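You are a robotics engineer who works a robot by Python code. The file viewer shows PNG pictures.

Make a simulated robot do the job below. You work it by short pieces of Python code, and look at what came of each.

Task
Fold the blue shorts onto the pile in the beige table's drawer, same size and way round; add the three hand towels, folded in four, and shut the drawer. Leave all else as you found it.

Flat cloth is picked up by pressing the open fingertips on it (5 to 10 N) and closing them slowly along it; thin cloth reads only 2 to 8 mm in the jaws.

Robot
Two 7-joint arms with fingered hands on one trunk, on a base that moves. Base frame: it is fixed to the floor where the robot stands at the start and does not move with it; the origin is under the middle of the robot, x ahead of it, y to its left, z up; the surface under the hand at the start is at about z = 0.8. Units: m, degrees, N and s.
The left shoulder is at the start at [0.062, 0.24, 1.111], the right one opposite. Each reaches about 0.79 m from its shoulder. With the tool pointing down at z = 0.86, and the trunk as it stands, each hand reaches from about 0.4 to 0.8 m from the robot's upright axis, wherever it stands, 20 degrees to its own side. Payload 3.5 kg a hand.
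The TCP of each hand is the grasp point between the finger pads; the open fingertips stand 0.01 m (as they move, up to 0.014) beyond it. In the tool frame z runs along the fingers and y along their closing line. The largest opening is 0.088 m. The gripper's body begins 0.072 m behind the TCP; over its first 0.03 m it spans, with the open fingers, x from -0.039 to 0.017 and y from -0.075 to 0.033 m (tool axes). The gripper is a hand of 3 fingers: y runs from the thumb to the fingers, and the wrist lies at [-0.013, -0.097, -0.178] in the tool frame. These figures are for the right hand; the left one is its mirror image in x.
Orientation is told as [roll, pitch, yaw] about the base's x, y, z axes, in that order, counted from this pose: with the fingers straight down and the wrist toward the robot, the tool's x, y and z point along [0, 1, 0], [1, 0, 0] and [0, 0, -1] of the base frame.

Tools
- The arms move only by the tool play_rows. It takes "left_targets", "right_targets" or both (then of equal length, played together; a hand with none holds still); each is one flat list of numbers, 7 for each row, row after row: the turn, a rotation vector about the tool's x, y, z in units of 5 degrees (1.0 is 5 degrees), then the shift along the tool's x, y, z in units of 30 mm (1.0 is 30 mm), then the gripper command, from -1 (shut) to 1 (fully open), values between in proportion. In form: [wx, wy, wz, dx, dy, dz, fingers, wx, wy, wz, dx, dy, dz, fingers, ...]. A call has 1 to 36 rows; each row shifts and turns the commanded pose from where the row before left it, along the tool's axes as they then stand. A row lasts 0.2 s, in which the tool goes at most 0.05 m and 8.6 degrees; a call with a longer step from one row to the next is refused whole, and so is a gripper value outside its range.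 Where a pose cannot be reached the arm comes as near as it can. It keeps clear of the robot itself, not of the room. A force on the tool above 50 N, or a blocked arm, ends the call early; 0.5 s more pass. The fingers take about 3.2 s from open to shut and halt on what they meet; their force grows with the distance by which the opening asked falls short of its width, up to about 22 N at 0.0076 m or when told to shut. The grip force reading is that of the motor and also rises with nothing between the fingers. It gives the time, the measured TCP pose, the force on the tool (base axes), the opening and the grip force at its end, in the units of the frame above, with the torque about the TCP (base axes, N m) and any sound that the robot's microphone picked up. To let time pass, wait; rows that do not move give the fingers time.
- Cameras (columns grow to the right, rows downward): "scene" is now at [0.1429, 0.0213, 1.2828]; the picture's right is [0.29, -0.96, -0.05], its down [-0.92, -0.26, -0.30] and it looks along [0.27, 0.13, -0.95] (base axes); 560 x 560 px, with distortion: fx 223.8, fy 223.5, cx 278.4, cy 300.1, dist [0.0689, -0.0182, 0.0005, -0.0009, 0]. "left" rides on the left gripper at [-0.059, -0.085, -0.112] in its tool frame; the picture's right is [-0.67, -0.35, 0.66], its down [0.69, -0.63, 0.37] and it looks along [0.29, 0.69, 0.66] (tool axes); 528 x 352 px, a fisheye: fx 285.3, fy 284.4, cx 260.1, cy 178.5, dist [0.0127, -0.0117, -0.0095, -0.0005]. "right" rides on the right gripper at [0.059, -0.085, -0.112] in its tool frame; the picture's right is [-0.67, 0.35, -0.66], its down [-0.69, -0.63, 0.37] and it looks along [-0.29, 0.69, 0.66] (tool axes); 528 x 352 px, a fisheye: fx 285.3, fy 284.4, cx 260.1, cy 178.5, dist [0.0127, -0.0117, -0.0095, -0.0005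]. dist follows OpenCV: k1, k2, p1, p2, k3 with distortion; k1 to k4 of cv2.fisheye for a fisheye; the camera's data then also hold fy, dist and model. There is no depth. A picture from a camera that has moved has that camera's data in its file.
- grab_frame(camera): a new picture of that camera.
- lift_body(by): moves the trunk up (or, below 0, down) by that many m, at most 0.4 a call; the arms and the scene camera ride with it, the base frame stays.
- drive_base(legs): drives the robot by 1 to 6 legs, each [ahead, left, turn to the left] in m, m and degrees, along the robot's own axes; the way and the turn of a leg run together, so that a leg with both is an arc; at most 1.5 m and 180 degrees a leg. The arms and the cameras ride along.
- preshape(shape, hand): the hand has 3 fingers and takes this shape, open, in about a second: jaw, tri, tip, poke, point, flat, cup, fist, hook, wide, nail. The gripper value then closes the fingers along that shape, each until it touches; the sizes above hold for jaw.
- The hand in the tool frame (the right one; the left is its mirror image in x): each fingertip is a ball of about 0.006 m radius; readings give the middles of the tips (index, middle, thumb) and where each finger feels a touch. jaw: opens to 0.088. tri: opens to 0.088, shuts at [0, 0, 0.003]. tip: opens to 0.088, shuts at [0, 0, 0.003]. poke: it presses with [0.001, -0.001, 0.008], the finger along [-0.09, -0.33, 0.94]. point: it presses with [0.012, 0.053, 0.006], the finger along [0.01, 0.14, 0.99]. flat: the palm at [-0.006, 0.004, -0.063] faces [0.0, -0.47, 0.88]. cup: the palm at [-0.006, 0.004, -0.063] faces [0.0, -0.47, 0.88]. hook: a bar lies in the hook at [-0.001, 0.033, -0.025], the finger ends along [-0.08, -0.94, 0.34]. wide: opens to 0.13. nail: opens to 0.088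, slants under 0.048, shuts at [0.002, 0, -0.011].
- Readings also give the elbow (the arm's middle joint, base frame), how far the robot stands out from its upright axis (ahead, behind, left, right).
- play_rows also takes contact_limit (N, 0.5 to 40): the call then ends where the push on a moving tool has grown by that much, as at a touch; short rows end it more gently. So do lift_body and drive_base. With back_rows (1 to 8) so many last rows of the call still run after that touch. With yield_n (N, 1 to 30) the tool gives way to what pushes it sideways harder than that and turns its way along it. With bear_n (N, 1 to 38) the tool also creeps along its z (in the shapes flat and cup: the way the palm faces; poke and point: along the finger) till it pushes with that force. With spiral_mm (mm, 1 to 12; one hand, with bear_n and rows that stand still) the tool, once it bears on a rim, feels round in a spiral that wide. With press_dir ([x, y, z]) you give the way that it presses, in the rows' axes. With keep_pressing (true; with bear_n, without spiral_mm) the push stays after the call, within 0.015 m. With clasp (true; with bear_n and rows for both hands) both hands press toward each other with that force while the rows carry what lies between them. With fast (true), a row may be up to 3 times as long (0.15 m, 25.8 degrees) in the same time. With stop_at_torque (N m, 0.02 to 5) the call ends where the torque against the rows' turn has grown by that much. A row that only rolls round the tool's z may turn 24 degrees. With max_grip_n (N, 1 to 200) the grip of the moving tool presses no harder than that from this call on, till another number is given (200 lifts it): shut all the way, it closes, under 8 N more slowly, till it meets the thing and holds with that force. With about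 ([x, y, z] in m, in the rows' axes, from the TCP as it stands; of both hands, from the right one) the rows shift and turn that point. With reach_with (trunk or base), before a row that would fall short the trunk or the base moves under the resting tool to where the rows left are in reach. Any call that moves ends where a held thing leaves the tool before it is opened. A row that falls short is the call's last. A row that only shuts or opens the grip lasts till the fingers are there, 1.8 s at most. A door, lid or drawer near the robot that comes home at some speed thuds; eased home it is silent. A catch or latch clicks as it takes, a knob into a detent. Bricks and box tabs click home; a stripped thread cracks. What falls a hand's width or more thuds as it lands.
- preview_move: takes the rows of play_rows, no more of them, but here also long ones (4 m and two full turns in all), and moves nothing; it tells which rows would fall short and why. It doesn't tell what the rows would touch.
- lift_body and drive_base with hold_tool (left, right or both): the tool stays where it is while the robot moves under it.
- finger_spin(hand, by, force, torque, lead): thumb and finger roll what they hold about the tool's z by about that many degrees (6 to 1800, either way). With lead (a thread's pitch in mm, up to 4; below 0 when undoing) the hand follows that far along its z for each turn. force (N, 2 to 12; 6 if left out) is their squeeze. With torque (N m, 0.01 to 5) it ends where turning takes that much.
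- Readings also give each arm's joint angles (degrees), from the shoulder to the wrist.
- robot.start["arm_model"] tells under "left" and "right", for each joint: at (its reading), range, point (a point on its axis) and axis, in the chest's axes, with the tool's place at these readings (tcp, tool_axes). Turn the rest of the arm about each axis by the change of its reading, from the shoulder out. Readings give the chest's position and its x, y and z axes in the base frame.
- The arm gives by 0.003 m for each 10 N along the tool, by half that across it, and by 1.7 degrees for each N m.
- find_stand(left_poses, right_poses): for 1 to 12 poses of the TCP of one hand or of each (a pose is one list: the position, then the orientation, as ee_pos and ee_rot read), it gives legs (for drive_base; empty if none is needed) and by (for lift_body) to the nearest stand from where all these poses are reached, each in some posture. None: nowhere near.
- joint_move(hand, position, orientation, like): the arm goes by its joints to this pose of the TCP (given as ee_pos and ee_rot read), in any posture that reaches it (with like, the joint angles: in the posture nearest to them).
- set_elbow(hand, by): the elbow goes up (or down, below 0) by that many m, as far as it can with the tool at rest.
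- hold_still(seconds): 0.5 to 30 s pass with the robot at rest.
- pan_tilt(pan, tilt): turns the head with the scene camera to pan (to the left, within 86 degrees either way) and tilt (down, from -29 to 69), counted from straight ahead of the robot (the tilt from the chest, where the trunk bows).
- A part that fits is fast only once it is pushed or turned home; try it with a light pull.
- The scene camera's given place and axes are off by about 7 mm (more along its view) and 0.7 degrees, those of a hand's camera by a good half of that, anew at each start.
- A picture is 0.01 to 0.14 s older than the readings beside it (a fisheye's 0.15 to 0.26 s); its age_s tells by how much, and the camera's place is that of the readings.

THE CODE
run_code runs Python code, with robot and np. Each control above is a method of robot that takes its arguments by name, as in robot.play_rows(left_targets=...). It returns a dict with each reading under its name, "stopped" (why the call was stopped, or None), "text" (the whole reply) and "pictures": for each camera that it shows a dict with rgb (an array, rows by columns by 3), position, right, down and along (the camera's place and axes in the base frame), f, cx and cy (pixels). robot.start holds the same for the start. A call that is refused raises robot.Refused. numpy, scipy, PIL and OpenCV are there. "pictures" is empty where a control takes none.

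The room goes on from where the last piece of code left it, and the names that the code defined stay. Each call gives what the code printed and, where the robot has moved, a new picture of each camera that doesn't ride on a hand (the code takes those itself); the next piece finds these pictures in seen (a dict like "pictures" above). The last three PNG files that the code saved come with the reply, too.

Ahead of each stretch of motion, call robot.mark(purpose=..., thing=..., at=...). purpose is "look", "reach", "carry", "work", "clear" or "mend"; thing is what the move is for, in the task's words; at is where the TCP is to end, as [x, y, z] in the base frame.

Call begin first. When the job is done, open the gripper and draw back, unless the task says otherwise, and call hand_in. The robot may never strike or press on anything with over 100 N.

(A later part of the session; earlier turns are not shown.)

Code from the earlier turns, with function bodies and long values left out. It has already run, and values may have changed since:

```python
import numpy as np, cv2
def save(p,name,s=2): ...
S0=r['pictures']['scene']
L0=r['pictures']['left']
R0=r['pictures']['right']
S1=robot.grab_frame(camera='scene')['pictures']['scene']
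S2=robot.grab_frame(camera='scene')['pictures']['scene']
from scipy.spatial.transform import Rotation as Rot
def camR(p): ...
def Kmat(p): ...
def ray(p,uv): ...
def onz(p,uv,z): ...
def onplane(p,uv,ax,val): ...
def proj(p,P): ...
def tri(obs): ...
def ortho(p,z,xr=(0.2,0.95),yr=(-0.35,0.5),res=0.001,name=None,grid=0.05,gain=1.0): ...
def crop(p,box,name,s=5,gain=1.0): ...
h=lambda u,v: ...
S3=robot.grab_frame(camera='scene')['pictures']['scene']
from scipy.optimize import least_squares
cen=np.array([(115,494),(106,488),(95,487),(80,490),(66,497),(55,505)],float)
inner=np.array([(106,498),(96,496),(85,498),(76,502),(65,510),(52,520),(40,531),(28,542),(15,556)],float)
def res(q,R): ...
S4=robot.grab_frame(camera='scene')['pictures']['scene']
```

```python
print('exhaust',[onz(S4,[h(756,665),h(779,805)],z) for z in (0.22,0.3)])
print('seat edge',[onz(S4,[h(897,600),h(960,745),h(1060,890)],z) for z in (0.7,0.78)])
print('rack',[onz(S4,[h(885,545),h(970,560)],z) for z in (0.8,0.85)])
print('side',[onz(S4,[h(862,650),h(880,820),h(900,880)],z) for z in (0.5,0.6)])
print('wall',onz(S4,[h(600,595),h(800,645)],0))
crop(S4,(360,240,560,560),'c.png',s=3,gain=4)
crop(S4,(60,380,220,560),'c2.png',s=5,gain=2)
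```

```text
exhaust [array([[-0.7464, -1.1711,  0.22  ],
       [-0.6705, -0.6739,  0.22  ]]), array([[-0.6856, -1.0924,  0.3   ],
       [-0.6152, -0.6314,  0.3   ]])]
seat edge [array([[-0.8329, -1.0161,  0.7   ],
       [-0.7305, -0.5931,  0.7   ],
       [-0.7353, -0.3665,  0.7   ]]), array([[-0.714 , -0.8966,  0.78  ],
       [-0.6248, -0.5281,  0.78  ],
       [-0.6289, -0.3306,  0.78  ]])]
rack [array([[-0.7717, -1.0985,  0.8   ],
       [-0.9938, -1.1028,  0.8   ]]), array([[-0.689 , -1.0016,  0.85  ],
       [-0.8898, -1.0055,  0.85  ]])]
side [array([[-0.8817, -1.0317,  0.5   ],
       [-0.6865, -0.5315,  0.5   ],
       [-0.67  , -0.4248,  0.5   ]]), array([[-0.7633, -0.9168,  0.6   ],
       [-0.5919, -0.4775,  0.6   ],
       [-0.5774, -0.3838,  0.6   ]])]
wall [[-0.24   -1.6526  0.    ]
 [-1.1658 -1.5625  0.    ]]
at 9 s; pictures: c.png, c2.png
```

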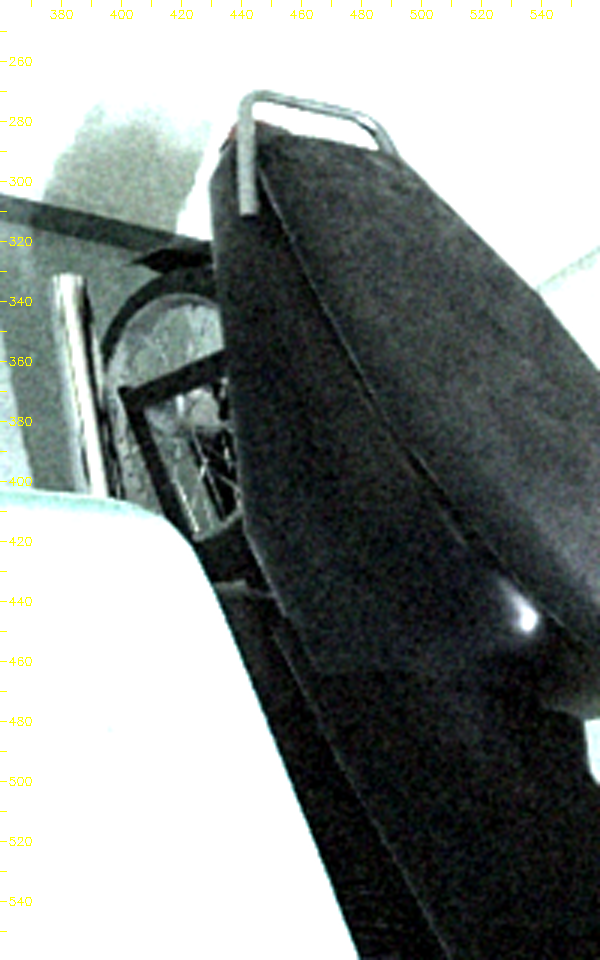

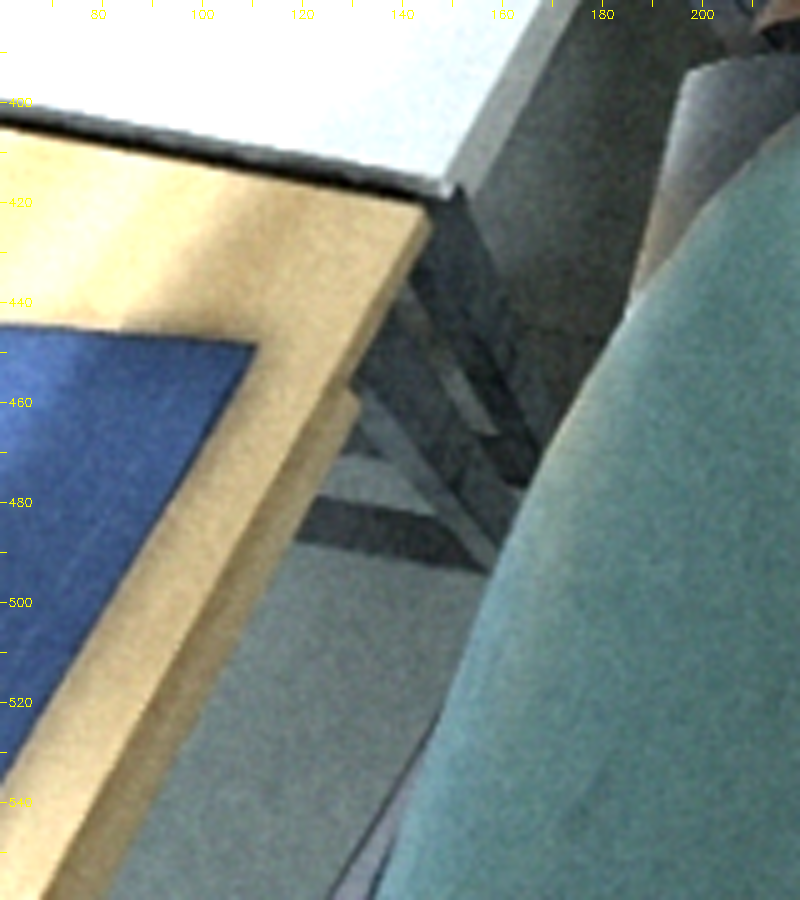

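```python
R0m=np.array([[0,1,0],[1,0,0],[0,0,-1.]]).T
def Rof(rpy): return Rot.from_euler('xyz',rpy,degrees=True).as_matrix()@R0m
def rpyof(R): return Rot.from_matrix(R@R0m.T).as_euler('xyz',degrees=True)
for x in (0.8,0.9,1.0,1.1):
  for rot in ([0,0,0],[0,-30,0],[0,-60,0]):
    r=robot.find_stand(left_poses=[[x,0.2,0.81]+rot])
    print(x,rot,{k:v for k,v in r.items() if k in('legs','by')})
print(r)
for x in (0.1,0.2,0.3):
  for y in (0.1,0.2,0.3):
    out=[]
    for rot in ([0,0,0],[0,-30,0],[0,-60,0]):
        r=robot.find_stand(left_poses=[[x,y,0.73]+rot]); out.append((r['legs'],r['by']))
    print(x,y,out)
```

```text
0.8 [0, 0, 0] {'legs': [[0.075, 0.0, 0.0], [0.0, 0.0, -15.0]], 'by': -0.1}
0.8 [0, -30, 0] {'legs': [[0.0, 0.0, -15.0]], 'by': -0.1}
0.8 [0, -60, 0] {'legs': [[0.0, 0.0, -15.0]], 'by': -0.1}
0.9 [0, 0, 0] {'legs': [[0.075, 0.15, 0.0], [0.0, 0.0, -60.0]], 'by': -0.1}
0.9 [0, -30, 0] {'legs': [[0.075, 0.0, 0.0], [0.0, 0.0, -30.0]], 'by': -0.1}
0.9 [0, -60, 0] {'legs': [[0.075, 0.0, 0.0], [0.0, 0.0, -30.0]], 'by': -0.1}
1.0 [0, 0, 0] {'legs': [[0.525, 0.75, 0.0], [0.0, 0.0, -90.0]], 'by': -0.1}
1.0 [0, -30, 0] {'legs': [[0.075, 0.15, 0.0], [0.0, 0.0, -60.0]], 'by': -0.1}
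1.0 [0, -60, 0] {'legs': [[0.075, 0.15, 0.0], [0.0, 0.0, -60.0]], 'by': -0.1}
1.1 [0, 0, 0] {'legs': [[0.6, 0.75, 0.0], [0.0, 0.0, -90.0]], 'by': -0.1}
1.1 [0, -30, 0] {'legs': [[0.525, 0.75, 0.0], [0.0, 0.0, -90.0]], 'by': -0.1}
1.1 [0, -60, 0] {'legs': [[0.6, 0.75, 0.0], [0.0, 0.0, -90.0]], 'by': -0.1}
{'stopped': None, 'text': 'legs: [[0.6, 0.75, 0.0], [0.0, 0.0, -90.0]]\nby: -0.1', 'legs': [[0.6, 0.75, 0.0], [0.0, 0.0, -90.0]], 'by': -0.1, 'pictures': {}}
0.1 0.1 [([[-0.15, 0.0, 0.0]], 0.0), ([[0.0, -0.075, 0.0]], -0.1), ([[0.0, -0.15, 0.0]], 0.0)]
0.1 0.2 [([], 0.1), ([], -0.1), ([[0.0, -0.075, 0.0]], 0.0)]
0.1 0.3 [([], 0.1), ([], 0.0), ([], 0.0)]
0.2 0.1 [([[-0.075, 0.0, 0.0]], 0.0), ([[-0.075, 0.0, 0.0]], 0.0), ([[0.0, -0.15, 0.0]], 0.0)]
0.2 0.2 [([], 0.1), ([], 0.0), ([], -0.1)]
0.2 0.3 [([], 0.1), ([], 0.0), ([], 0.0)]
0.3 0.1 [([], 0.0), ([], 0.0), ([], -0.1)]
0.3 0.2 [([], 0.0), ([], 0.0), ([], -0.1)]
0.3 0.3 [([], 0.0), ([], 0.0), ([], 0.0)]
at 9 s; pictures: scene
```

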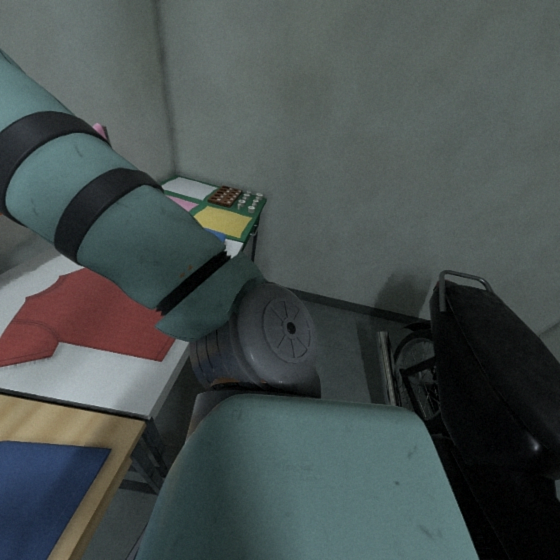

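```python
ST={}
def upd(r):
    for k,v in r.items():
        if k not in('pictures','text'): ST[k]=v
    return r
upd(robot.start)
def pose(hd): return np.array(ST[hd+'_ee_pos'],float),Rof(ST[hd+'_ee_rot'])
r=robot.preview_move(left_targets=[0,0,18,0,30,0,1]); print(r)
r=robot.preview_move(left_targets=[0,0,6,0,-8,5,1]); print(r['text'])
print([m for m in dir(robot) if not m.startswith('_')])
```

```text
{'stopped': None, 'text': 'left hand would fall short: row 1 (row 1: the arm is stretched; short by 0.602 m and 60.0 degrees; no clear posture reaches the last pose from here; with reach_with the robot looks for a place from which the rows are in reach)\nleft fingertips at the last pose, as now bent (base frame): [[1.318, 0.318, 0.915], [1.332, 0.317, 0.914], [1.323, 0.417, 0.916]]', 'left hand would fall short': 'row 1 (row 1: the arm is stretched; short by 0.602 m and 60.0 degrees; no clear posture reaches the last pose from here; with reach_with the robot looks for a place from which the rows are in reach)', 'left fingertips at the last pose, as now bent (base frame)': [[1.318, 0.318, 0.915], [1.332, 0.317, 0.914], [1.323, 0.417, 0.916]], 'pictures': {}}
every row is in reach
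left fingertips at the last pose, as now bent (base frame): [[0.223, 0.339, 0.764], [0.231, 0.35, 0.763], [0.14, 0.393, 0.765]]
['Refused', 'start']
at 9 s; pictures: scene
```

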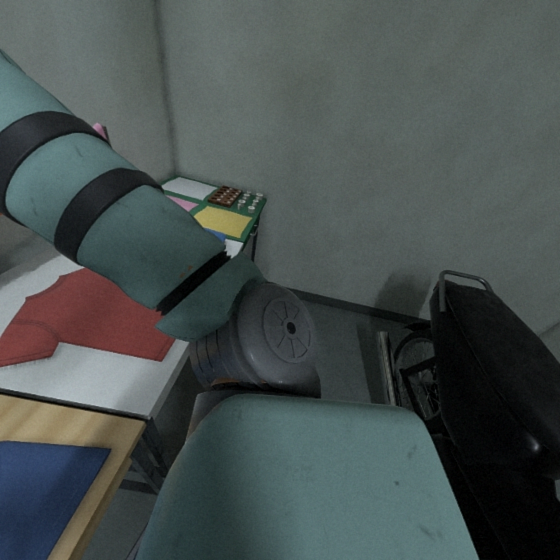

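```python
from scipy.spatial.transform import Slerp
def mkrows(p0,R0,seq):
    rows=[]; p=np.array(p0,float); R=R0
    for (q,Q,g) in seq:
        q=np.array(q,float)
        w=Rot.from_matrix(R.T@Q).as_rotvec(degrees=True)/5; d=R.T@(q-p)/0.03
        rows+= [float(x) for x in w]+[float(x) for x in d]+[float(np.clip(g,-1,1))]
        p,R=q,Q
    return rows
def prev(hd,wps):
    p,R=pose(hd); seq=[(q,Rof(o) if np.ndim(o)==1 else o,1) for q,o in wps]
    r=robot.preview_move(**{hd+'_targets':mkrows(p,R,seq)})
    return r['text'].split('\n')[0]
for z in (0.75,0.65):
  for x in (0.22,0.18,0.14,0.10,0.06):
    print(z,x,prev('left',[([x,0.3,z],[0,-30,-60]),([x,0.15,z],[0,-30,-90]),([x,0.05,z],[0,-30,-90]),([x,0.0,z],[0,-30,-90])]))
```

```text
0.75 0.22 every row is in reach
0.75 0.18 every row is in reach
0.75 0.14 left hand would fall short: row 3, 4 (row 3: the arm would meet the robot's body; short by 0.048 m and 0.0 degrees; another posture of the arm reaches the last pose; with reach_with the robot looks for a place from which the rows are in reach)
0.75 0.1 left hand would fall short: row 3, 4 (row 3: the arm would meet the robot's body; short by 0.023 m and 0.0 degrees; another posture of the arm reaches the last pose; with reach_with the robot looks for a place from which the rows are in reach)
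0.75 0.06 left hand would fall short: row 2, 3, 4 (row 2: the arm would meet the robot's body; short by 0.01 m and 2.0 degrees; no clear posture reaches the last pose from here; it does with the base -0.071 m ahead and 0.071 to the left; it does with the tool turned by [-11.0, 9.0, -5.0] degrees about the base axes; with reach_with the robot looks for a place from which the rows are in reach)
0.65 0.22 left hand would fall short: row 4 (row 4: the arm would meet the robot's body; short by 0.033 m and 0.0 degrees; the last pose is in reach with the trunk moved by -0.05 m; with reach_with the robot looks for a place from which the rows are in reach)
0.65 0.18 left hand would fall short: row 2, 3, 4 (row 2: the arm would meet the robot's body; short by 0.025 m and 5.0 degrees; no clear posture reaches the last pose from here; it does with the base -0.071 m ahead and 0.071 to the left; it does with the tool turned by [15.0, 0.0, 0.0] degrees about the base axes; with reach_with the robot looks for a place from which the rows are in reach)
0.65 0.14 left hand would fall short: row 2, 3, 4 (row 2: the arm would meet the robot's body; short by 0.072 m and 14.0 degrees; no clear posture reaches the last pose from here; it does with the base -0.1 m ahead and 0.0 to the left; with reach_with the robot looks for a place from which the rows are in reach)
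0.65 0.1 left hand would fall short: row 2, 3, 4 (row 2: the arm would meet the robot's body; short by 0.072 m and 14.0 degrees; no clear posture reaches the last pose from here; it does with the base -0.141 m ahead and 0.141 to the left; with reach_with the robot looks for a place from which the rows are in reach)
0.65 0.06 left hand would fall short: row 2, 3, 4 (row 2: the arm would meet the robot's body; short by 0.072 m and 14.0 degrees; no clear posture reaches the last pose from here; it does with the base -0.2 m ahead and 0.0 to the left; with reach_with the robot looks for a place from which the rows are in reach)
at 9 s; pictures: scene
```

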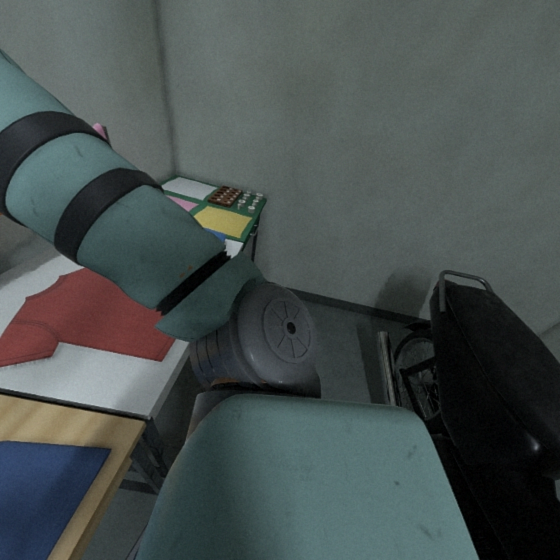

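```python
robot.mark(purpose='reach',thing="the beige table's drawer",at=[0.26,0.34,0.915])
t0=ST['time_s']
r=upd(robot.pan_tilt(pan=10,tilt=50)); t0=r['time_s']
r=upd(robot.drive_base(legs=[[-0.19,-0.02,-4.0]])); print(r['text'], r['time_s']-t0)
S5=robot.grab_frame(camera='scene')['pictures']['scene']; save(S5,'s5.png')
L5=robot.grab_frame(camera='left')['pictures']['left']; save(L5,'l5.png')
R5=robot.grab_frame(camera='right')['pictures']['right']; save(R5,'r5.png'); ST5=dict(ST)
```

```text
time_s: 13.1
left_ee_pos: [0.2553, 0.3251, 0.9142]
left_ee_rot: [0.0, 0.1, -3.9]
left_force: [0.3, -0.7, -0.8]
left_torque: [-0.05, -0.18, 0.09]
left_finger_gap: 0.0877
left_grip_force: 0.0
left_shape: jaw
left_fingertips: [[-0.0049, 0.0492, 0.0021], [0.0092, 0.0503, 0.003], [-0.0002, -0.0508, 0.0011]]
left_joint angles: [-4.4, 96.0, 7.7, 130.6, 79.0, -64.1, 69.1]
left_elbow: [-0.065, 0.52, 1.14]
right_ee_pos: [0.2618, -0.1169, 0.9146]
right_ee_rot: [-0.1, 0.1, -4.0]
right_force: [-2.4, -0.8, -0.3]
right_torque: [0.08, -0.34, -0.04]
right_finger_gap: 0.0877
right_grip_force: 0.2
right_shape: jaw
right_fingertips: [[0.0049, 0.0497, 0.0024], [-0.0085, 0.0496, 0.0035], [-0.0003, -0.0504, 0.0009]]
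right_joint angles: [131.8, 43.9, -123.5, 126.3, -140.1, 63.8, -74.6]
right_elbow: [0.121, -0.323, 1.298]
trunk travel left (down, up): [-0.195, 0.259]
robot x, y, heading: [-0.193, -0.0138, -4.0]
stands out: [0.52, 0.23, 0.61, 0.36]
chest position: [-0.1668, -0.0132, 1.1165]
chest axes: [[0.9814, -0.0676, -0.1796], [0.0685, 0.9977, -0.0012], [0.1792, -0.0111, 0.9837]]
head pan, tilt: [10.0, 50.1] 2.1999999999999993
at 13 s; pictures: scene, s5.png, l5.png, r5.png
```

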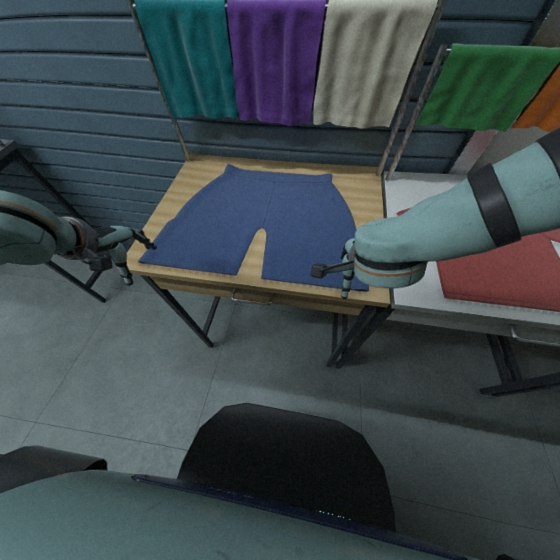

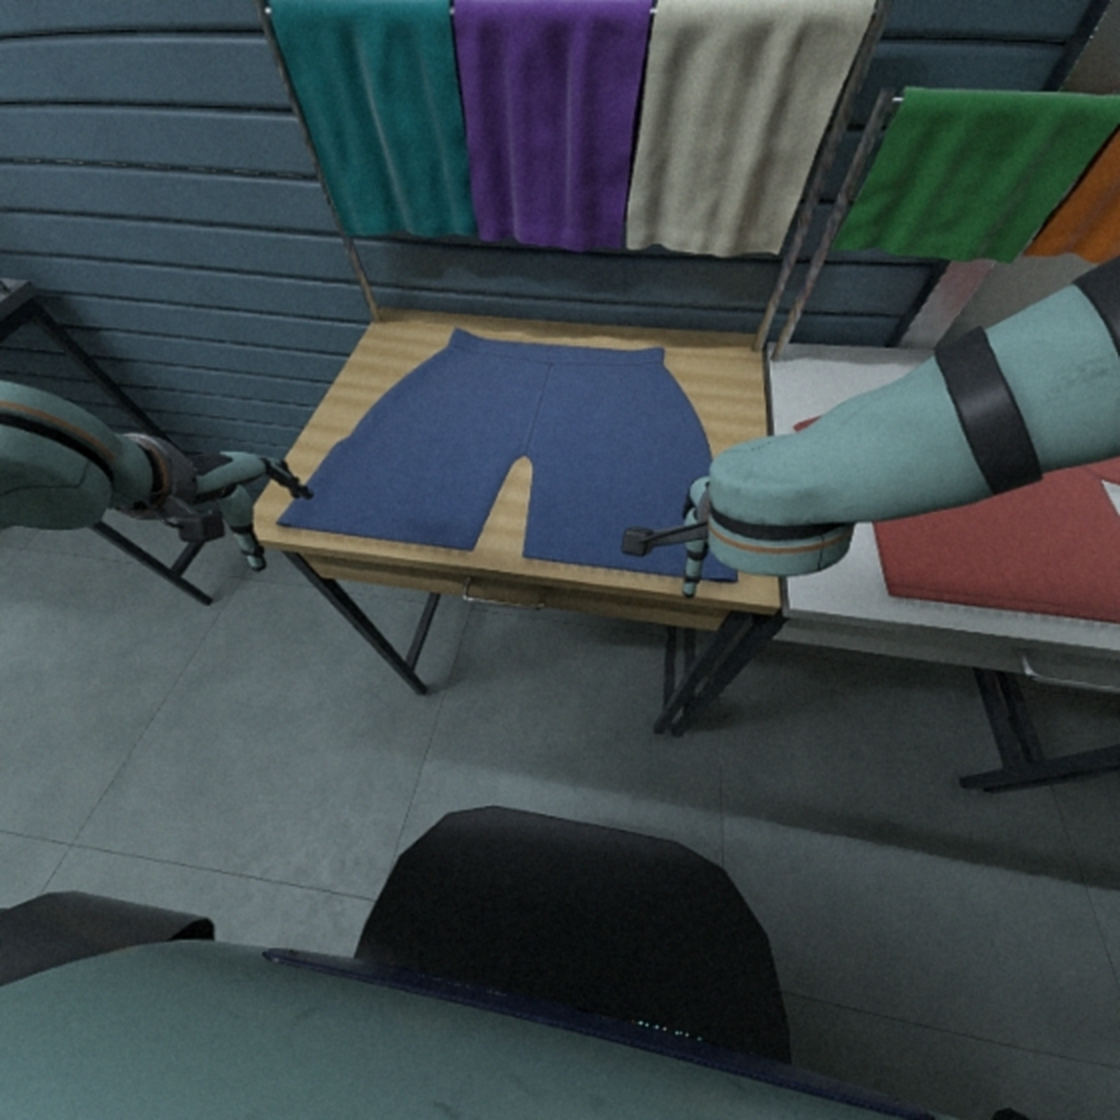

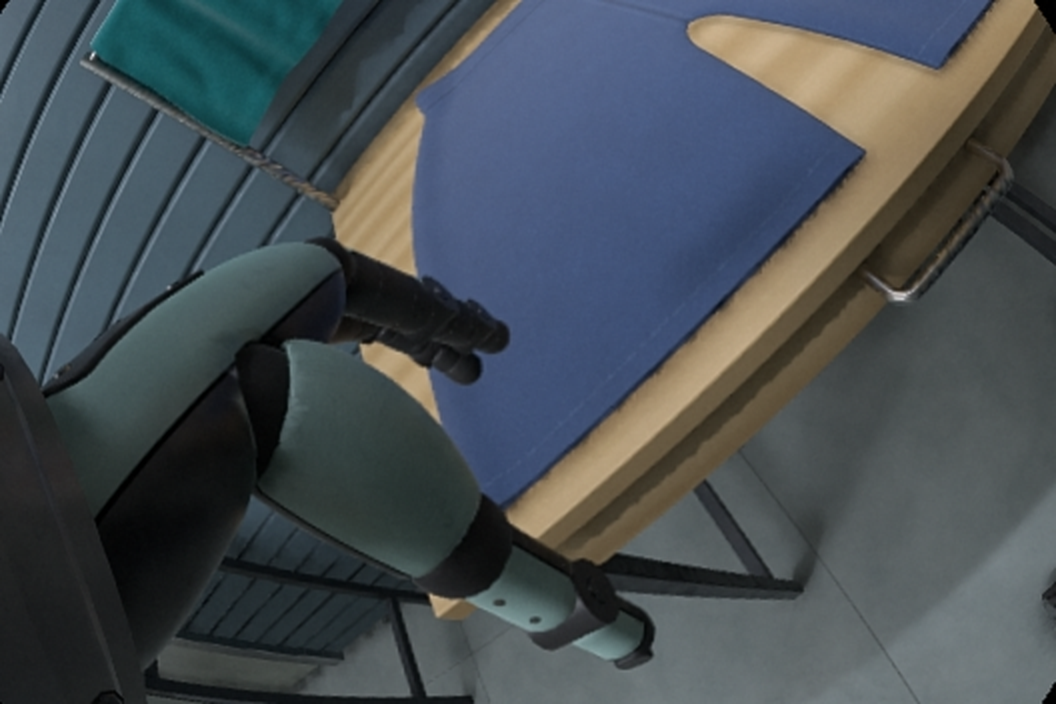

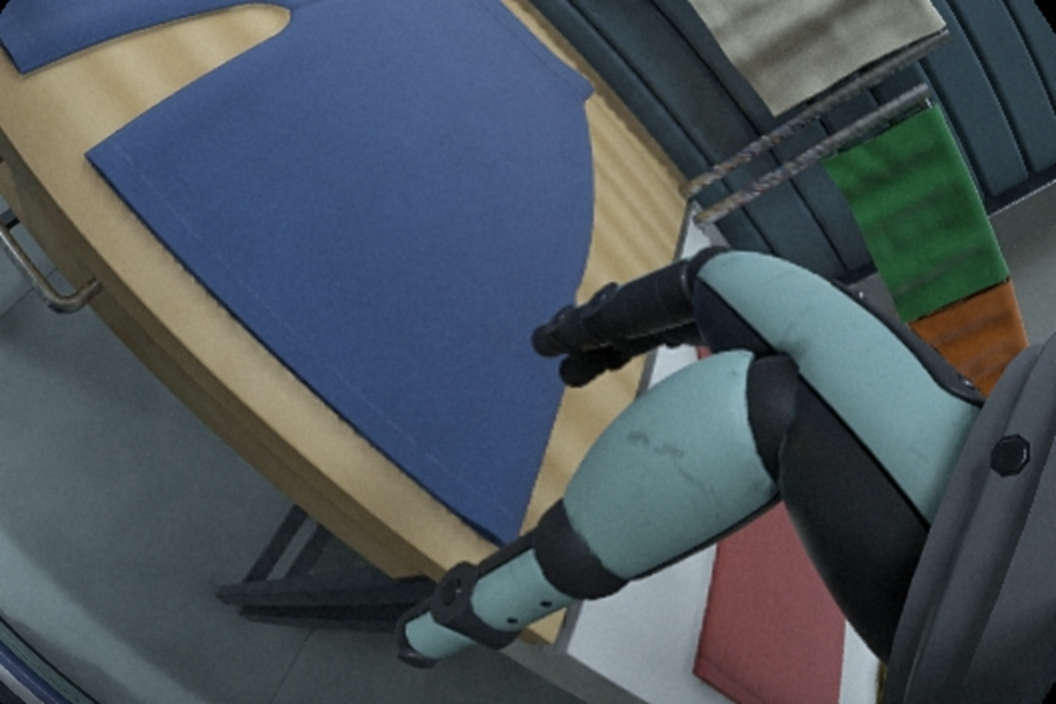

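```python
RAW=dict(S0=S0,S1=S1,S2=S2,S3=S3,S4=S4,S5=S5,L0=L0,R0=R0,L5=L5,R5=R5)
OBS={
'A':dict(S0=(298,486),S1=(30,1062),S3=(800,795),S5=(277,523)),
'B':dict(S0=(510,557),S1=(362,1089),S5=(474,548),L5=(866,152),R5=(21,74)),
'C':dict(S0=(565,576),S1=(446,1096),S5=(524,556),L5=(940,69),R5=(85,156)),
'D':dict(S0=(822,659),S5=(737,580),S4=(222,897),S2=(403,985)),
'E':dict(S0=(589,436),S1=(463,856),S5=(525,456),L0=(955,39),R0=(120,183),L5=(688,22),R5=(291,10)),
'F':dict(S0=(531,228),S1=(396,680),S5=(456,328),L0=(516,78),L5=(416,96)),
'G':dict(S0=(804,290),S1=(615,692),S5=(664,348),R0=(601,218),R5=(594,88)),
'H':dict(S0=(645,299),S1=(497,714),R0=(396,62),S5=(552,365)),
'I':dict(S4=(289,842),S2=(466,957),S5=(780,607)),
'creamLL':dict(S0=(791,135),R0=(674,33),S1=(567,618),S5=(626,247)),
'creamLR':dict(S0=(1026,172),R0=(836,268),S1=(710,624),S5=(779,254),R5=(774,116)),
'tealLL':dict(S0=(405,77),L0=(289,123),S1=(291,612),S5=(346,235),L5=(246,145)),
'hL':dict(S0=(496,596),S5=(465,598),L5=(900,298)),
'hR':dict(S0=(577,621),S5=(541,607),L5=(1005,178),R5=(60,304)),
'legL':dict(S0=(457,628),S5=(424,695),L5=(800,597),S3=(772,1034)),
}
def corr(p,q):
    o=dict(p); R=camR(p); o['position']=p['position']+R@q[:3]; R2=R@Rot.from_rotvec(q[3:6]).as_matrix()
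    o['right'],o['down'],o['along']=R2.T; return o
names=list(OBS)
X0=np.array([tri([(RAW[k],h(*v)) for k,v in OBS[n].items()])[0] for n in names])
def resid(x):
    q=dict(S=x[:6],L=x[6:12],R=x[12:18]); X=x[18:].reshape(-1,3); out=[]
    cams={k:corr(p,q[k[0]]) for k,p in RAW.items()}
    for n,P in zip(names,X):
        for k,v in OBS[n].items(): out+=list((proj(cams[k],P)[0]-h(*v))/0.7)
    out+=list(x[:3]/[0.004,0.004,0.007])+list(x[3:6]/0.008)
    for i in(6,12): out+=list(x[i:i+3]/[0.0025,0.0025,0.004])+list(x[i+3:i+6]/0.005)
    return np.array(out)
s=least_squares(resid,np.r_[np.zeros(18),X0.ravel()],loss='soft_l1',x_scale=0.01)
print(s.cost, np.sqrt(np.mean(s.fun**2)))
CAL=dict(scene=s.x[:6],left=s.x[6:12],right=s.x[12:18]); print(CAL)
PT=dict(zip(names,s.x[18:].reshape(-1,3)))
i=0
for n in names:
    m=len(OBS[n])*2; print(n,PT[n],np.round(s.fun[i:i+m]*0.7,1)); i+=m
```

```text
30.314570351209106 0.7486127371649911
{'scene': array([ 0.0067,  0.0011, -0.0055,  0.006 ,  0.0026, -0.0028]), 'left': array([ 0.0001,  0.002 ,  0.0016,  0.0079, -0.004 , -0.0023]), 'right': array([-0.0004, -0.0013, -0.0013,  0.0021,  0.0002,  0.0105])}
A [0.3376 0.4309 0.8086] [-0.1 -0.1 -0.2 -0.3 -0.1  0.6  0.1  0.2]
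B [0.3189 0.1496 0.8067] [-0.2  0.2  0.   0.2 -0.1  0.8 -0.1 -0.1  0.4 -0.1]
C [0.3143 0.0802 0.8062] [ 0.2  0.1  0.5  0.3 -0.2  0.2 -0.3  0.1 -0.  -0.2]
D [ 0.2936 -0.1965  0.8159] [-0.4  0.5  0.5  0.  -0.3  0.5  0.3 -0.5]
E [0.5035 0.1031 0.8081] [ 0.8 -0.2  0.1 -0.3  0.4 -0.3 -0.2  0.2  0.   0.1  0.9 -0.  -0.9 -1. ]
F [0.802  0.274  0.8235] [ 0.3 -0.1 -0.1 -0.1 -0.3  0.2  0.1 -0.6 -0.1  1. ]
G [ 0.7843 -0.1091  0.8129] [-0.2 -0.1 -0.1 -0.4 -0.1 -0.1 -0.   0.8 -0.  -0.2]
H [0.738  0.0899 0.804 ] [ 0.3 -0.1  0.4 -0.  -0.2 -0.  -0.6 -0. ]
I [ 0.2681 -0.2493  0.8003] [ 0.   0.1 -0.1 -0.   0.1  0. ]
creamLL [ 0.7993 -0.0279  0.9538] [ 0.  -0.1 -0.3 -0.6  1.2  0.1  0.7  0.2]
creamLR [ 0.7933 -0.2532  0.9492] [-1.3 -0.3 -0.1  0.7 -0.1 -0.4  0.1 -0.2  0.5  0.2]
tealLL [0.8222 0.4257 0.9486] [-0.  -0.2 -1.2  0.8  0.2  0.4  1.1  0.2  0.2 -0.9]
hL [0.2957 0.1748 0.7193] [ 0.1 -1.1  0.1 -1.3  0.5  0.3]
hR [0.2879 0.0636 0.7154] [-1.5  0.4 -1.7 -0.1  0.  -0.1  0.5  0.2]
legL [ 0.3537  0.4591 -0.0103] [-0.1  0.6  0.8  0.2 -0.2 -2.2 -0.6 -0.4]
at 13 s; pictures: none, as the robot has not moved
```

```python
def grab(c): return corr(robot.grab_frame(camera=c)['pictures'][c],CAL[c])
CC={k:corr(p,CAL[dict(S='scene',L='left',R='right')[k[0]]]) for k,p in RAW.items()}
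fl=onz(CC['S0'],[h(253,491)],0.8)[0]; fl2=onz(CC['S3'],[h(759,766)],0.8)[0]; fr=PT['I']
print(fl,fl2,fr, np.degrees(np.arctan2(fl[0]-fr[0],fl[1]-fr[1])))
print(onz(CC['S0'],[h(445,181)],0.8),onz(CC['S1'],[h(318,658)],0.8))
crop(CC['L5'],(400,40,528,170),'c.png',s=7,gain=1.3)
crop(CC['S5'],(215,265,295,320),'c2.png',s=10,gain=1.8)
crop(CC['R5'],(0,80,80,180),'c3.png',s=7,gain=1.5)
```

```text
[0.3189 0.4884 0.8   ] [0.316  0.4864 0.8   ] [ 0.2681 -0.2493  0.8003] 3.9375060784202054
[[0.898  0.4495 0.8   ]] [[0.8961 0.4549 0.8   ]]
at 13 s; pictures: c.png, c2.png, c3.png
```

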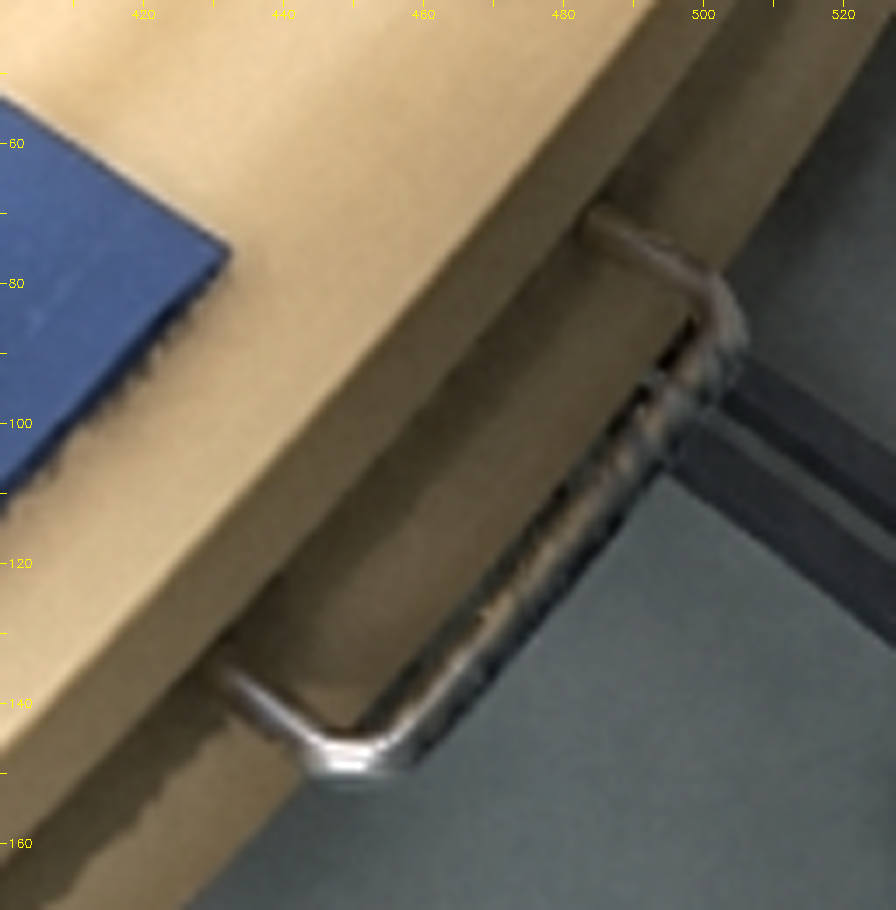

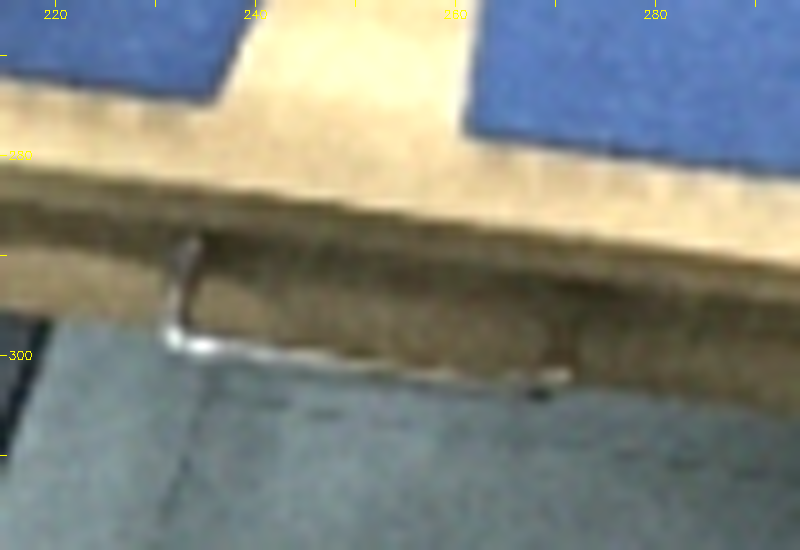

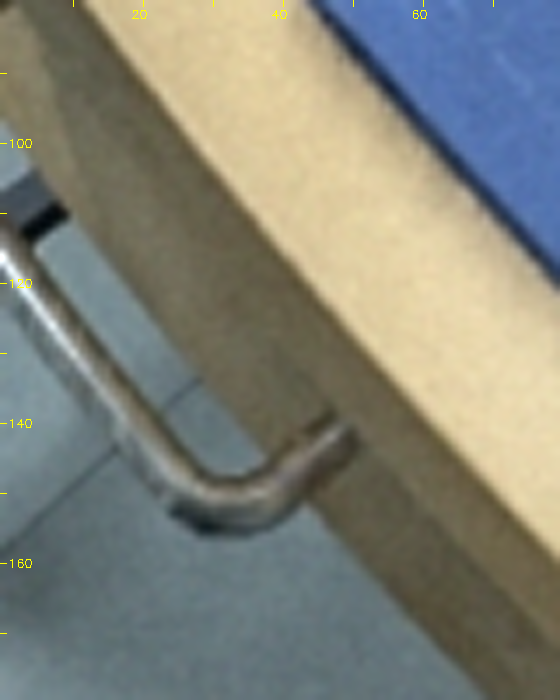

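```python
TH=-3.9; c_,s_=np.cos(np.radians(TH)),np.sin(np.radians(TH))
RT=np.array([[c_,-s_,0],[s_,c_,0],[0,0,1]]); OT=np.array([0.293,0.119,0])
def W(u,v=None,z=None):
    q=np.array(u,float) if v is None else np.array([u,v,z],float); return q@RT.T+OT
def T(P): return (np.array(P,float)-OT)@RT
def RW(rpy): return RT@Rof(rpy)
def camT(p):
    o=dict(p); o['position']=T(p['position'])
    for k in('right','down','along'): o[k]=np.array(p[k])@RT
    return o
CT={k:camT(p) for k,p in CC.items()}
for n in names: print(n,T(PT[n]))
bar=dict(L5=[(463,139.5),(480,119),(495,100)],R5=[(3,121),(12,133),(22,145)],S5=[(240,300.3),(250,301.4),(260,302.5)],S0=[(256,301.2),(270,305.8),(280,309.3)])
def rs(q):
    out=[]
    for k,pts in bar.items():
        d=ray(CT[k],pts); o=CT[k]['position']
        n=np.cross(d,[0,1,0]); n/=np.linalg.norm(n,axis=1,keepdims=True); out+=list(n@(np.array([q[0],0,q[1]])-o))
    return out
s=least_squares(rs,[0,0.72]); print(s.x,s.fun); BAR=s.x
print('posts',onz(CT['L5'],[(430.5,135),(484,70.5)],BAR[1]),onz(CT['S5'],[(233.5,288.5)],BAR[1]))
uf=onz(CT['L5'],[(430.5,135)],BAR[1])[0,0]
print('front bottom',onplane(CT['L5'],[(443,150),(503,76),h(601,563)],0,uf),onplane(CT['S5'],[h(322,578),h(718,630)],0,uf))
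print('top lower edge',onplane(CT['L5'],[(400,163.5),(470,86)],0,0.0), onplane(CT['L5'],[(400,146),(470,68)],0,0.0))
print('robot',T([ST['robot x, y, heading'][0],ST['robot x, y, heading'][1],0]))
```

```text
A [0.0233 0.3142 0.8086]
B [0.0238 0.0322 0.8067]
C [ 0.0238 -0.0372  0.8062]
D [ 0.022  -0.3147  0.8159]
E [ 0.2111 -0.0015  0.8081]
F [0.4973 0.1893 0.8235]
G [ 0.5057 -0.1942  0.8129]
H [0.446  0.0013 0.804 ]
I [ 0.0002 -0.3692  0.8003]
creamLL [ 0.5151 -0.1121  0.9538]
creamLR [ 0.5244 -0.3373  0.9492]
tealLL [0.5071 0.342  0.9486]
hL [-0.0011  0.0559  0.7193]
hR [-0.0013 -0.0556  0.7154]
legL [ 0.0374  0.3434 -0.0103]
[-0.0044  0.717 ] [-0.0003 -0.0007 -0.0009  0.0002  0.0002 -0.0002  0.0013  0.0004 -0.0004
  0.0007 -0.0001 -0.0001]
posts [[ 0.0317  0.0573  0.717 ]
 [ 0.0344 -0.064   0.717 ]] [[0.0323 0.0621 0.717 ]]
front bottom [[ 0.0317  0.0468  0.6615]
 [ 0.0317 -0.1091  0.6657]
 [ 0.0317  0.3275  0.6564]] [[ 0.0317  0.3335  0.6507]
 [ 0.0317 -0.3333  0.661 ]]
top lower edge [[0.     0.1165 0.7789]
 [0.     0.0058 0.7808]] [[0.     0.1075 0.8016]
 [0.     0.0004 0.8029]]
robot [-0.4758 -0.1655  0.    ]
at 13 s; pictures: none, as the robot has not moved
```

```python
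def tp(hd):
    p,R=pose(hd); return T(p),RT.T@R
def show(r=None):
    print('t',ST['time_s'],'stopped:',ST['stopped'])
    for hd in('left','right'):
        p,R=tp(hd); print(hd,p,np.round(rpyof(R),1),'F',np.round(np.array(ST[hd+'_force'])@RT,1),'gap',ST[hd+'_finger_gap'],'gf',ST[hd+'_grip_force'],'elb',np.round(T(ST[hd+'_elbow']),3),ST[hd+'_joint angles'])
    b=ST['robot x, y, heading']; print('base',T([b[0],b[1],0])[:2],round(b[2]-TH,1),'chest',T(ST['chest position']),ST['trunk travel left (down, up)'],ST['stands out'])
    if r is not None:
        std=('time_s','left_ee','right_ee','_force','_torque','_finger_gap','_shape','_fingertips','_joint angles','_elbow','trunk travel','robot x','stands out','chest ','head pan')
        for l in r['text'].split('\n'):
            if not any(s in l.split(':')[0] for s in std): print('  >',l)
GR=dict(left=1.0,right=1.0)
def gv(gap): return gap/0.044-1
def plan(L=None,R=None,step=0.04,astep=7.5,smooth=0,start=None):
    """waypoints: (pos in table frame, rpy|matrix|None, grip|None[, rows])"""
    wp={k:v for k,v in(('left',L),('right',R)) if v}
    n=max(len(v) for v in wp.values()); cur={k:(start[k] if start else tp(k)+(GR[k],)) for k in wp}
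    seq={k:[cur[k]] for k in wp}
    for i in range(n):
        tg={};m=1;fix=0
        for k,v in wp.items():
            w=v[i] if i<len(v) and v[i] is not None else (None,None,None)
            p0,Q0,g0=cur[k]
            p=p0 if w[0] is None else np.array(w[0],float)
            Q=Q0 if w[1] is None else (Rof(w[1]) if np.ndim(w[1])==1 else w[1])
            g=g0 if w[2] is None else w[2]
            tg[k]=(p,Q,g); a=np.degrees(Rot.from_matrix(Q0.T@Q).magnitude())
            m=max(m,int(np.ceil(np.linalg.norm(p-p0)/step-1e-6)),int(np.ceil(a/astep-1e-6)))
            if len(w)>3: fix=max(fix,w[3])
        m=max(m,fix)
        for k in wp:
            p0,Q0,g0=cur[k]; p,Q,g=tg[k]; rv=Rot.from_matrix(Q0.T@Q).as_rotvec()
            for j in range(1,m+1): seq[k].append((p0+(p-p0)*j/m,Q0@Rot.from_rotvec(rv*j/m).as_matrix(),g))
            cur[k]=tg[k]
    for k in wp:
        for _ in range(smooth):
            s=seq[k]; o=[s[0]]
            for j in range(1,len(s)-1):
                Q=s[j][1]; rv=0.25*(Rot.from_matrix(Q.T@s[j-1][1]).as_rotvec()+Rot.from_matrix(Q.T@s[j+1][1]).as_rotvec())
                o.append((0.25*s[j-1][0]+0.5*s[j][0]+0.25*s[j+1][0],Q@Rot.from_rotvec(rv).as_matrix(),s[j][2]))
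            seq[k]=o+[s[-1]]
    return seq
def torows(seq): return {k+'_targets':mkrows(s[0][0],s[0][1],s[1:]) for k,s in seq.items()}
def pv(L=None,R=None,**kw):
    seq=plan(L,R,**kw); n=len(next(iter(seq.values())))-1
    if n>36:
        idx=np.unique(np.round(np.linspace(0,n,37)).astype(int)); seq={k:[s[i] for i in idx] for k,s in seq.items()}
    r=robot.preview_move(**torows(seq))
    return '%d rows; '%n+' | '.join(l for l in r['text'].split('\n') if 'fingertips at' not in l)
def go(L=None,R=None,step=0.04,astep=7.5,smooth=0,check=True,quiet=False,**kw):
    seq=plan(L,R,step,astep,smooth); rows=torows(seq); n=len(next(iter(seq.values())))-1
    if check:
        t=pv(L,R,step=step,astep=astep,smooth=smooth)
        if 'fall short' in t: raise RuntimeError(t)
    parts=int(np.ceil(n/36)); b=np.round(np.linspace(0,n,parts+1)).astype(int)
    for a,e in zip(b[:-1],b[1:]):
        r=upd(robot.play_rows(**{k:v[a*7:e*7] for k,v in rows.items()},**kw))
        for k in seq: GR[k]=seq[k][e][2]
        if r['stopped']: break
    if not quiet: show(r)
    return r
def mark(purpose,thing,at): robot.mark(purpose=purpose,thing=thing,at=[round(float(x),3) for x in W(at)])
show()
for pit in(-50,-60):
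  for yaw in (0,-20,-35):
    o=[0,pit,yaw]
    print(pit,yaw,pv(L=[([-0.11,0.11,0.85],[0,-30,yaw/2],gv(0.04)),([-0.07,0.02,0.745],o,None),([0.004,0.0,0.713],o,None),([-0.34,0.0,0.713],o,None)]))
```

```text
t 13.1 stopped: None
left [-0.0516  0.2031  0.9142] [0.  0.1 0. ] F [ 0.3 -0.7 -0.8] gap 0.0877 gf 0.0 elb [-0.384  0.376  1.14 ] [-4.4, 96.0, 7.7, 130.6, 79.0, -64.1, 69.1]
right [-0.0151 -0.2375  0.9146] [-0.1  0.1 -0.1] F [-2.3 -1.  -0.3] gap 0.0877 gf 0.2 elb [-0.142 -0.453  1.298] [131.8, 43.9, -123.5, 126.3, -140.1, 63.8, -74.6]
base [-0.4758 -0.1655] -0.1 chest [-0.4497 -0.1632  1.1165] [-0.195, 0.259] [0.52, 0.23, 0.61, 0.36]
-50 0 21 rows; left hand would fall short: row 4, 5, 7, 8, 9, 10, 11, 12, 13, 14, 15, 16, 17, 18, 19, 20, 21 (row 4: joint 1, 4 at its end (1 is at the shoulder); short by 0.023 m and 5.0 degrees; no clear posture reaches the last pose from here; it does with the base -0.071 m ahead and -0.071 to the left; with reach_with the robot looks for a place from which the rows are in reach)
-50 -20 21 rows; left hand would fall short: row 6, 7, 8, 9, 10, 11, 12, 13, 14, 15, 16, 17, 18, 19, 20, 21 (row 6: joint 1, 4, 7 at its end (1 is at the shoulder); short by 0.037 m and 6.0 degrees; the last pose is in reach with the trunk moved by -0.1 m; with reach_with the robot looks for a place from which the rows are in reach)
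-50 -35 21 rows; left hand would fall short: row 6, 7, 8, 9, 10, 11, 12, 13, 14, 15, 16, 17, 18, 19, 20, 21 (row 6: joint 1, 7 at its end (1 is at the shoulder); short by 0.028 m and 5.0 degrees; another posture of the arm reaches the last pose; with reach_with the robot looks for a place from which the rows are in reach)
-60 0 21 rows; left hand would fall short: row 4, 5, 7, 8, 9, 10, 11, 12, 13, 14, 15, 16, 17, 18, 19, 20, 21 (row 4: joint 1, 4 at its end (1 is at the shoulder); short by 0.023 m and 5.0 degrees; no clear posture reaches the last pose from here; it does with the base 0.0 m ahead and -0.1 to the left; with reach_with the robot looks for a place from which the rows are in reach)
-60 -20 22 rows; left hand would fall short: row 6, 7, 8, 9, 10, 11, 12, 13, 14, 15, 16, 17, 18, 19, 20, 21, 22 (row 6: joint 1, 4, 7 at its end (1 is at the shoulder); short by 0.03 m and 6.0 degrees; the last pose is in reach with the trunk moved by -0.1 m; with reach_with the robot looks for a place from which the rows are in reach)
-60 -35 22 rows; left hand would fall short: row 6, 7, 8, 9, 10, 11, 12, 13, 14, 15, 16, 17, 18, 19, 20, 21, 22 (row 6: joint 1, 7 at its end (1 is at the shoulder); short by 0.023 m and 5.0 degrees; another posture of the arm reaches the last pose; with reach_with the robot looks for a place from which the rows are in reach)
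at 13 s; pictures: scene
```

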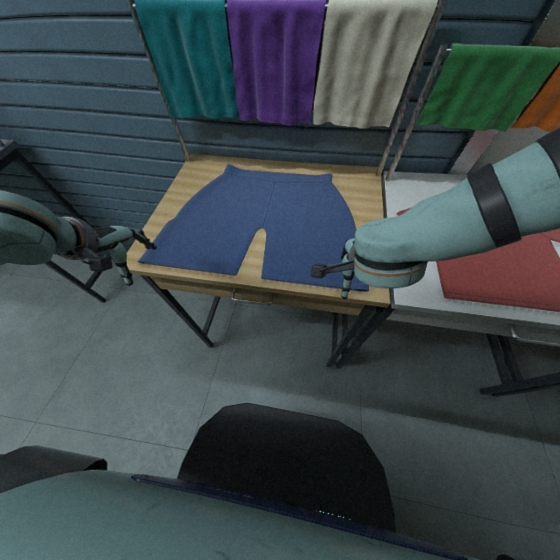

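```python
AM=robot.start['arm_model']
def rodr(a,t):
    K=np.array([[0,-a[2],a[1]],[a[2],0,-a[0]],[-a[1],a[0],0]]); return np.eye(3)+np.sin(t)*K+(1-np.cos(t))*K@K
MM={}
for hd in AM:
    m=AM[hd]; ax=np.array(m['axis']); ax/=np.linalg.norm(ax,axis=1,keepdims=True)
    u,s_,vt=np.linalg.svd(np.array(m['tool_axes']).T)
    MM[hd]=dict(ax=ax,pt=np.array(m['point']),at=np.array(m['at']),rg=np.array(m['range']),tcp=np.array(m['tcp']),R=u@vt)
def fk(hd,q):
    m=MM[hd]; R=np.eye(3); t=np.zeros(3); P=[];A=[]
    for i in range(7):
        P.append(R@m['pt'][i]+t); A.append(R@m['ax'][i])
        Ri=rodr(m['ax'][i],np.radians(q[i]-m['at'][i])); t=t+R@(m['pt'][i]-Ri@m['pt'][i]); R=R@Ri
    return R@m['tcp']+t,R@m['R'],np.array(P),np.array(A)
def chest():
    u,s_,vt=np.linalg.svd(np.array(ST['chest axes']).T); return T(ST['chest position']),RT.T@(u@vt)
def ik(hd,p,R,q0,ch=None,it=60,center=0.0):
    cp,cR=ch or chest(); pc=cR.T@(np.array(p)-cp); Rc=cR.T@R; q=np.array(q0,float); rg=MM[hd]['rg']; lo=rg[:,0]+3; hi=rg[:,1]-3
    for k in range(it):
        x,Q,P,A=fk(hd,q); e=np.r_[pc-x,0.25*Rot.from_matrix(Rc@Q.T).as_rotvec()]
        if np.linalg.norm(e)<3e-4 and (center==0 or k>8): break
        J=np.r_[np.cross(A,x-P).T,0.25*A.T]; free=np.ones(7)
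        for _ in range(3):
            Jf=J*free; Ji=Jf.T@np.linalg.inv(Jf@Jf.T+1e-4*np.eye(6)); dq=Ji@e
            if center and k<it-15:
                z=(q-rg.mean(1))/((rg[:,1]-rg[:,0])/2); dq+=(np.eye(7)-Ji@Jf)@(-center*z**5*free)
            dq=np.degrees(dq); bad=((q<=lo)&(dq<0))|((q>=hi)&(dq>0))
            if not (bad&(free>0)).any(): break
            free[bad]=0
        dq*=min(1,12/max(1e-9,np.abs(dq).max())); q=np.clip(q+dq,lo,hi)
    x,Q,P,A=fk(hd,q); e=np.r_[pc-x,0.25*Rot.from_matrix(Rc@Q.T).as_rotvec()]
    return q,np.linalg.norm(e),P@cR.T+cp
for hd in('left','right'):
    cp,cR=chest(); x,Q,P,A=fk(hd,ST[hd+'_joint angles']); print(cR@x+cp,rpyof(cR@Q),tp(hd)[0]); print(P@cR.T+cp)
rng=np.random.default_rng(0)
def sols(hd,p,rpy,n=40,ch=None):
    out=[]; rg=MM[hd]['rg']
    for i in range(n):
        q,e,P=ik(hd,p,Rof(rpy),rng.uniform(rg[:,0],rg[:,1]),ch)
        if e<2e-3: out.append((q,P[3]))
    out.sort(key=lambda a:(np.sign(a[0][5]),a[1][2])); return out
for p,o in(([0,0,0.715],[0,-60,0]),([-0.3,0,0.715],[0,-60,-20])):
    print(p,o)
    for q,e in sols('left',p,o): print(np.round(q),e)
```

```text
[-0.0545  0.2017  0.9167] [ 0.0829  0.0061 -0.0343] [-0.0516  0.2031  0.9142]
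[[-0.4135  0.0084  1.1107]
 [-0.4149  0.0758  1.111 ]
 [-0.4145  0.1656  1.1206]
 [-0.3849  0.3755  1.1396]
 [-0.2974  0.3388  1.1253]
 [-0.1514  0.2142  1.0946]
 [-0.1184  0.2142  1.0506]]
[-0.0178 -0.2385  0.9167] [ 0.0226  0.0197 -0.0332] [-0.0151 -0.2375  0.9146]
[[-0.4136 -0.3376  1.1107]
 [-0.3934 -0.3952  1.1393]
 [-0.323  -0.4182  1.191 ]
 [-0.1422 -0.4525  1.2978]
 [-0.1144 -0.3844  1.2362]
 [-0.1146 -0.2512  1.0946]
 [-0.0816 -0.2512  1.0506]]
[0, 0, 0.715] [0, -60, 0]
[  -6.   -1.  -12.   92. -149.  -26.  159.] [-0.469   0.0649  0.8136]
[  -2.   11.  -24.   92. -114.  -37.  140.] [-0.4508  0.1222  0.8141]
[  3.  21. -36.  92. -93. -49. 135.] [-0.4219  0.1673  0.8223]
[  -7.  -20.    7.   92.  148.  -30. -151.] [-0.4655 -0.0232  0.8297]
[  -7.  -20.    7.   92.  148.  -30. -151.] [-0.4655 -0.0233  0.8297]
[  -7.  -20.    7.   92.  148.  -30. -151.] [-0.4656 -0.0232  0.8297]
[ 18.  35. -59.  93. -64. -75. 140.] [-0.3473  0.2222  0.8528]
[ 31.  40. -79.  94. -45. -94. 150.] [-0.2859  0.2344  0.8825]
[  41.   41.  -91.   94.  -32. -106.  159.] [-0.2484  0.23    0.9022]
[  49.   40. -103.   94.  -19. -117.  169.] [-0.2148  0.2176  0.9209]
[  49.   40. -103.   94.  -19. -117.  169.] [-0.2148  0.2176  0.9209]
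[  63.   34. -122.   93.    8. -137. -169.] [-0.1654  0.1794  0.951 ]
[  63.   34. -123.   93.    9. -137. -168.] [-0.1643  0.1783  0.9518]
[ -2.  10. -23.  92.  46.  36. -58.] [-0.4526  0.1183  0.8138]
[ -7. -11.  -2.  92. -19.  25.  -5.] [-0.4719  0.0165  0.8199]
[ -7. -13.  -0.  92. -25.  26.  -1.] [-0.4712  0.0085  0.8215]
[ -7. -20.   7.  92. -47.  30.  14.] [-0.4655 -0.0233  0.8297]
[ 37.  41. -86.  94.  80. 101. -87.] [-0.2647  0.233   0.8935]
[-0.3, 0, 0.715] [0, -60, -20]
[  23.   46. -121.  106.  -52. -134.  169.] [-0.3491  0.2708  0.8869]
[  22.   47. -119.  106.  -55. -131.  167.] [-0.3563  0.2745  0.8884]
[  20.   48. -116.  106.  -58. -127.  165.] [-0.3659  0.2789  0.8904]
[ -6.  52. -83. 107. -91. -95. 158.] [-0.4755  0.295   0.9115]
[ -25.   46.  -57.  106. -115.  -75.  163.] [-0.5597  0.2676  0.9257]
[ -27.   44.  -55.  106. -118.  -73.  164.] [-0.569   0.262   0.9272]
[ -28.   44.  -54.  106. -119.  -73.  164.] [-0.5718  0.2602  0.9276]
[ -28.   43.  -53.  106. -120.  -72.  165.] [-0.5747  0.2582  0.928 ]
[ -29.   43.  -52.  106. -122.  -71.  165.] [-0.5788  0.2554  0.9287]
[ -33.   40.  -46.  106. -129.  -68.  169.] [-0.597   0.2408  0.9314]
[ -50.  -20.   10.  105.  149.  -87. -113.] [-0.6332 -0.0441  0.9324]
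[ -51.  -20.   10.  105.  150.  -86. -113.] [-0.6336 -0.0435  0.9325]
[ -51.  -20.   10.  105.  150.  -86. -113.] [-0.6338 -0.0433  0.9325]
[ -51.  -19.    9.  105.  150.  -86. -114.] [-0.6351 -0.0413  0.9327]
[ -44.   24.  -27.  105. -160.  -60. -169.] [-0.6531  0.1625  0.9389]
[ -44.   24.  -27.  105. -160.  -60. -169.] [-0.6531  0.1625  0.9389]
[ -44.   23.  -27.  105. -161.  -60. -169.] [-0.6532  0.1622  0.9389]
[ -44.   23.  -27.  105. -161.  -60. -169.] [-0.6535  0.1615  0.939 ]
[ -1.  52. -89. 107.  33. 100. -84.] [-0.4545  0.2965  0.9078]
[-22.  47. -61. 106.  25.  78. -63.] [-0.5462  0.2747  0.9236]
[-30.  42. -50. 106.  17.  70. -52.] [-0.5845  0.2512  0.9296]
[-39.  33. -37. 105.   4.  63. -37.] [-0.6259  0.2096  0.9355]
[-44.  25. -28. 105. -10.  60. -23.] [-0.6502  0.1692  0.9387]
[-51.   2.  -8. 105. -49.  67.   5.] [-0.6692  0.054   0.9395]
[-46.  19. -23. 105. -20.  60. -14.] [-0.6612  0.1401  0.9398]
[-47.  17. -21. 105. -24.  60. -11.] [-0.6643  0.1287  0.9401]
[-47.  17. -21. 105. -24.  60. -11.] [-0.6645  0.1284  0.9402]
at 13 s; pictures: none, as the robot has not moved
```

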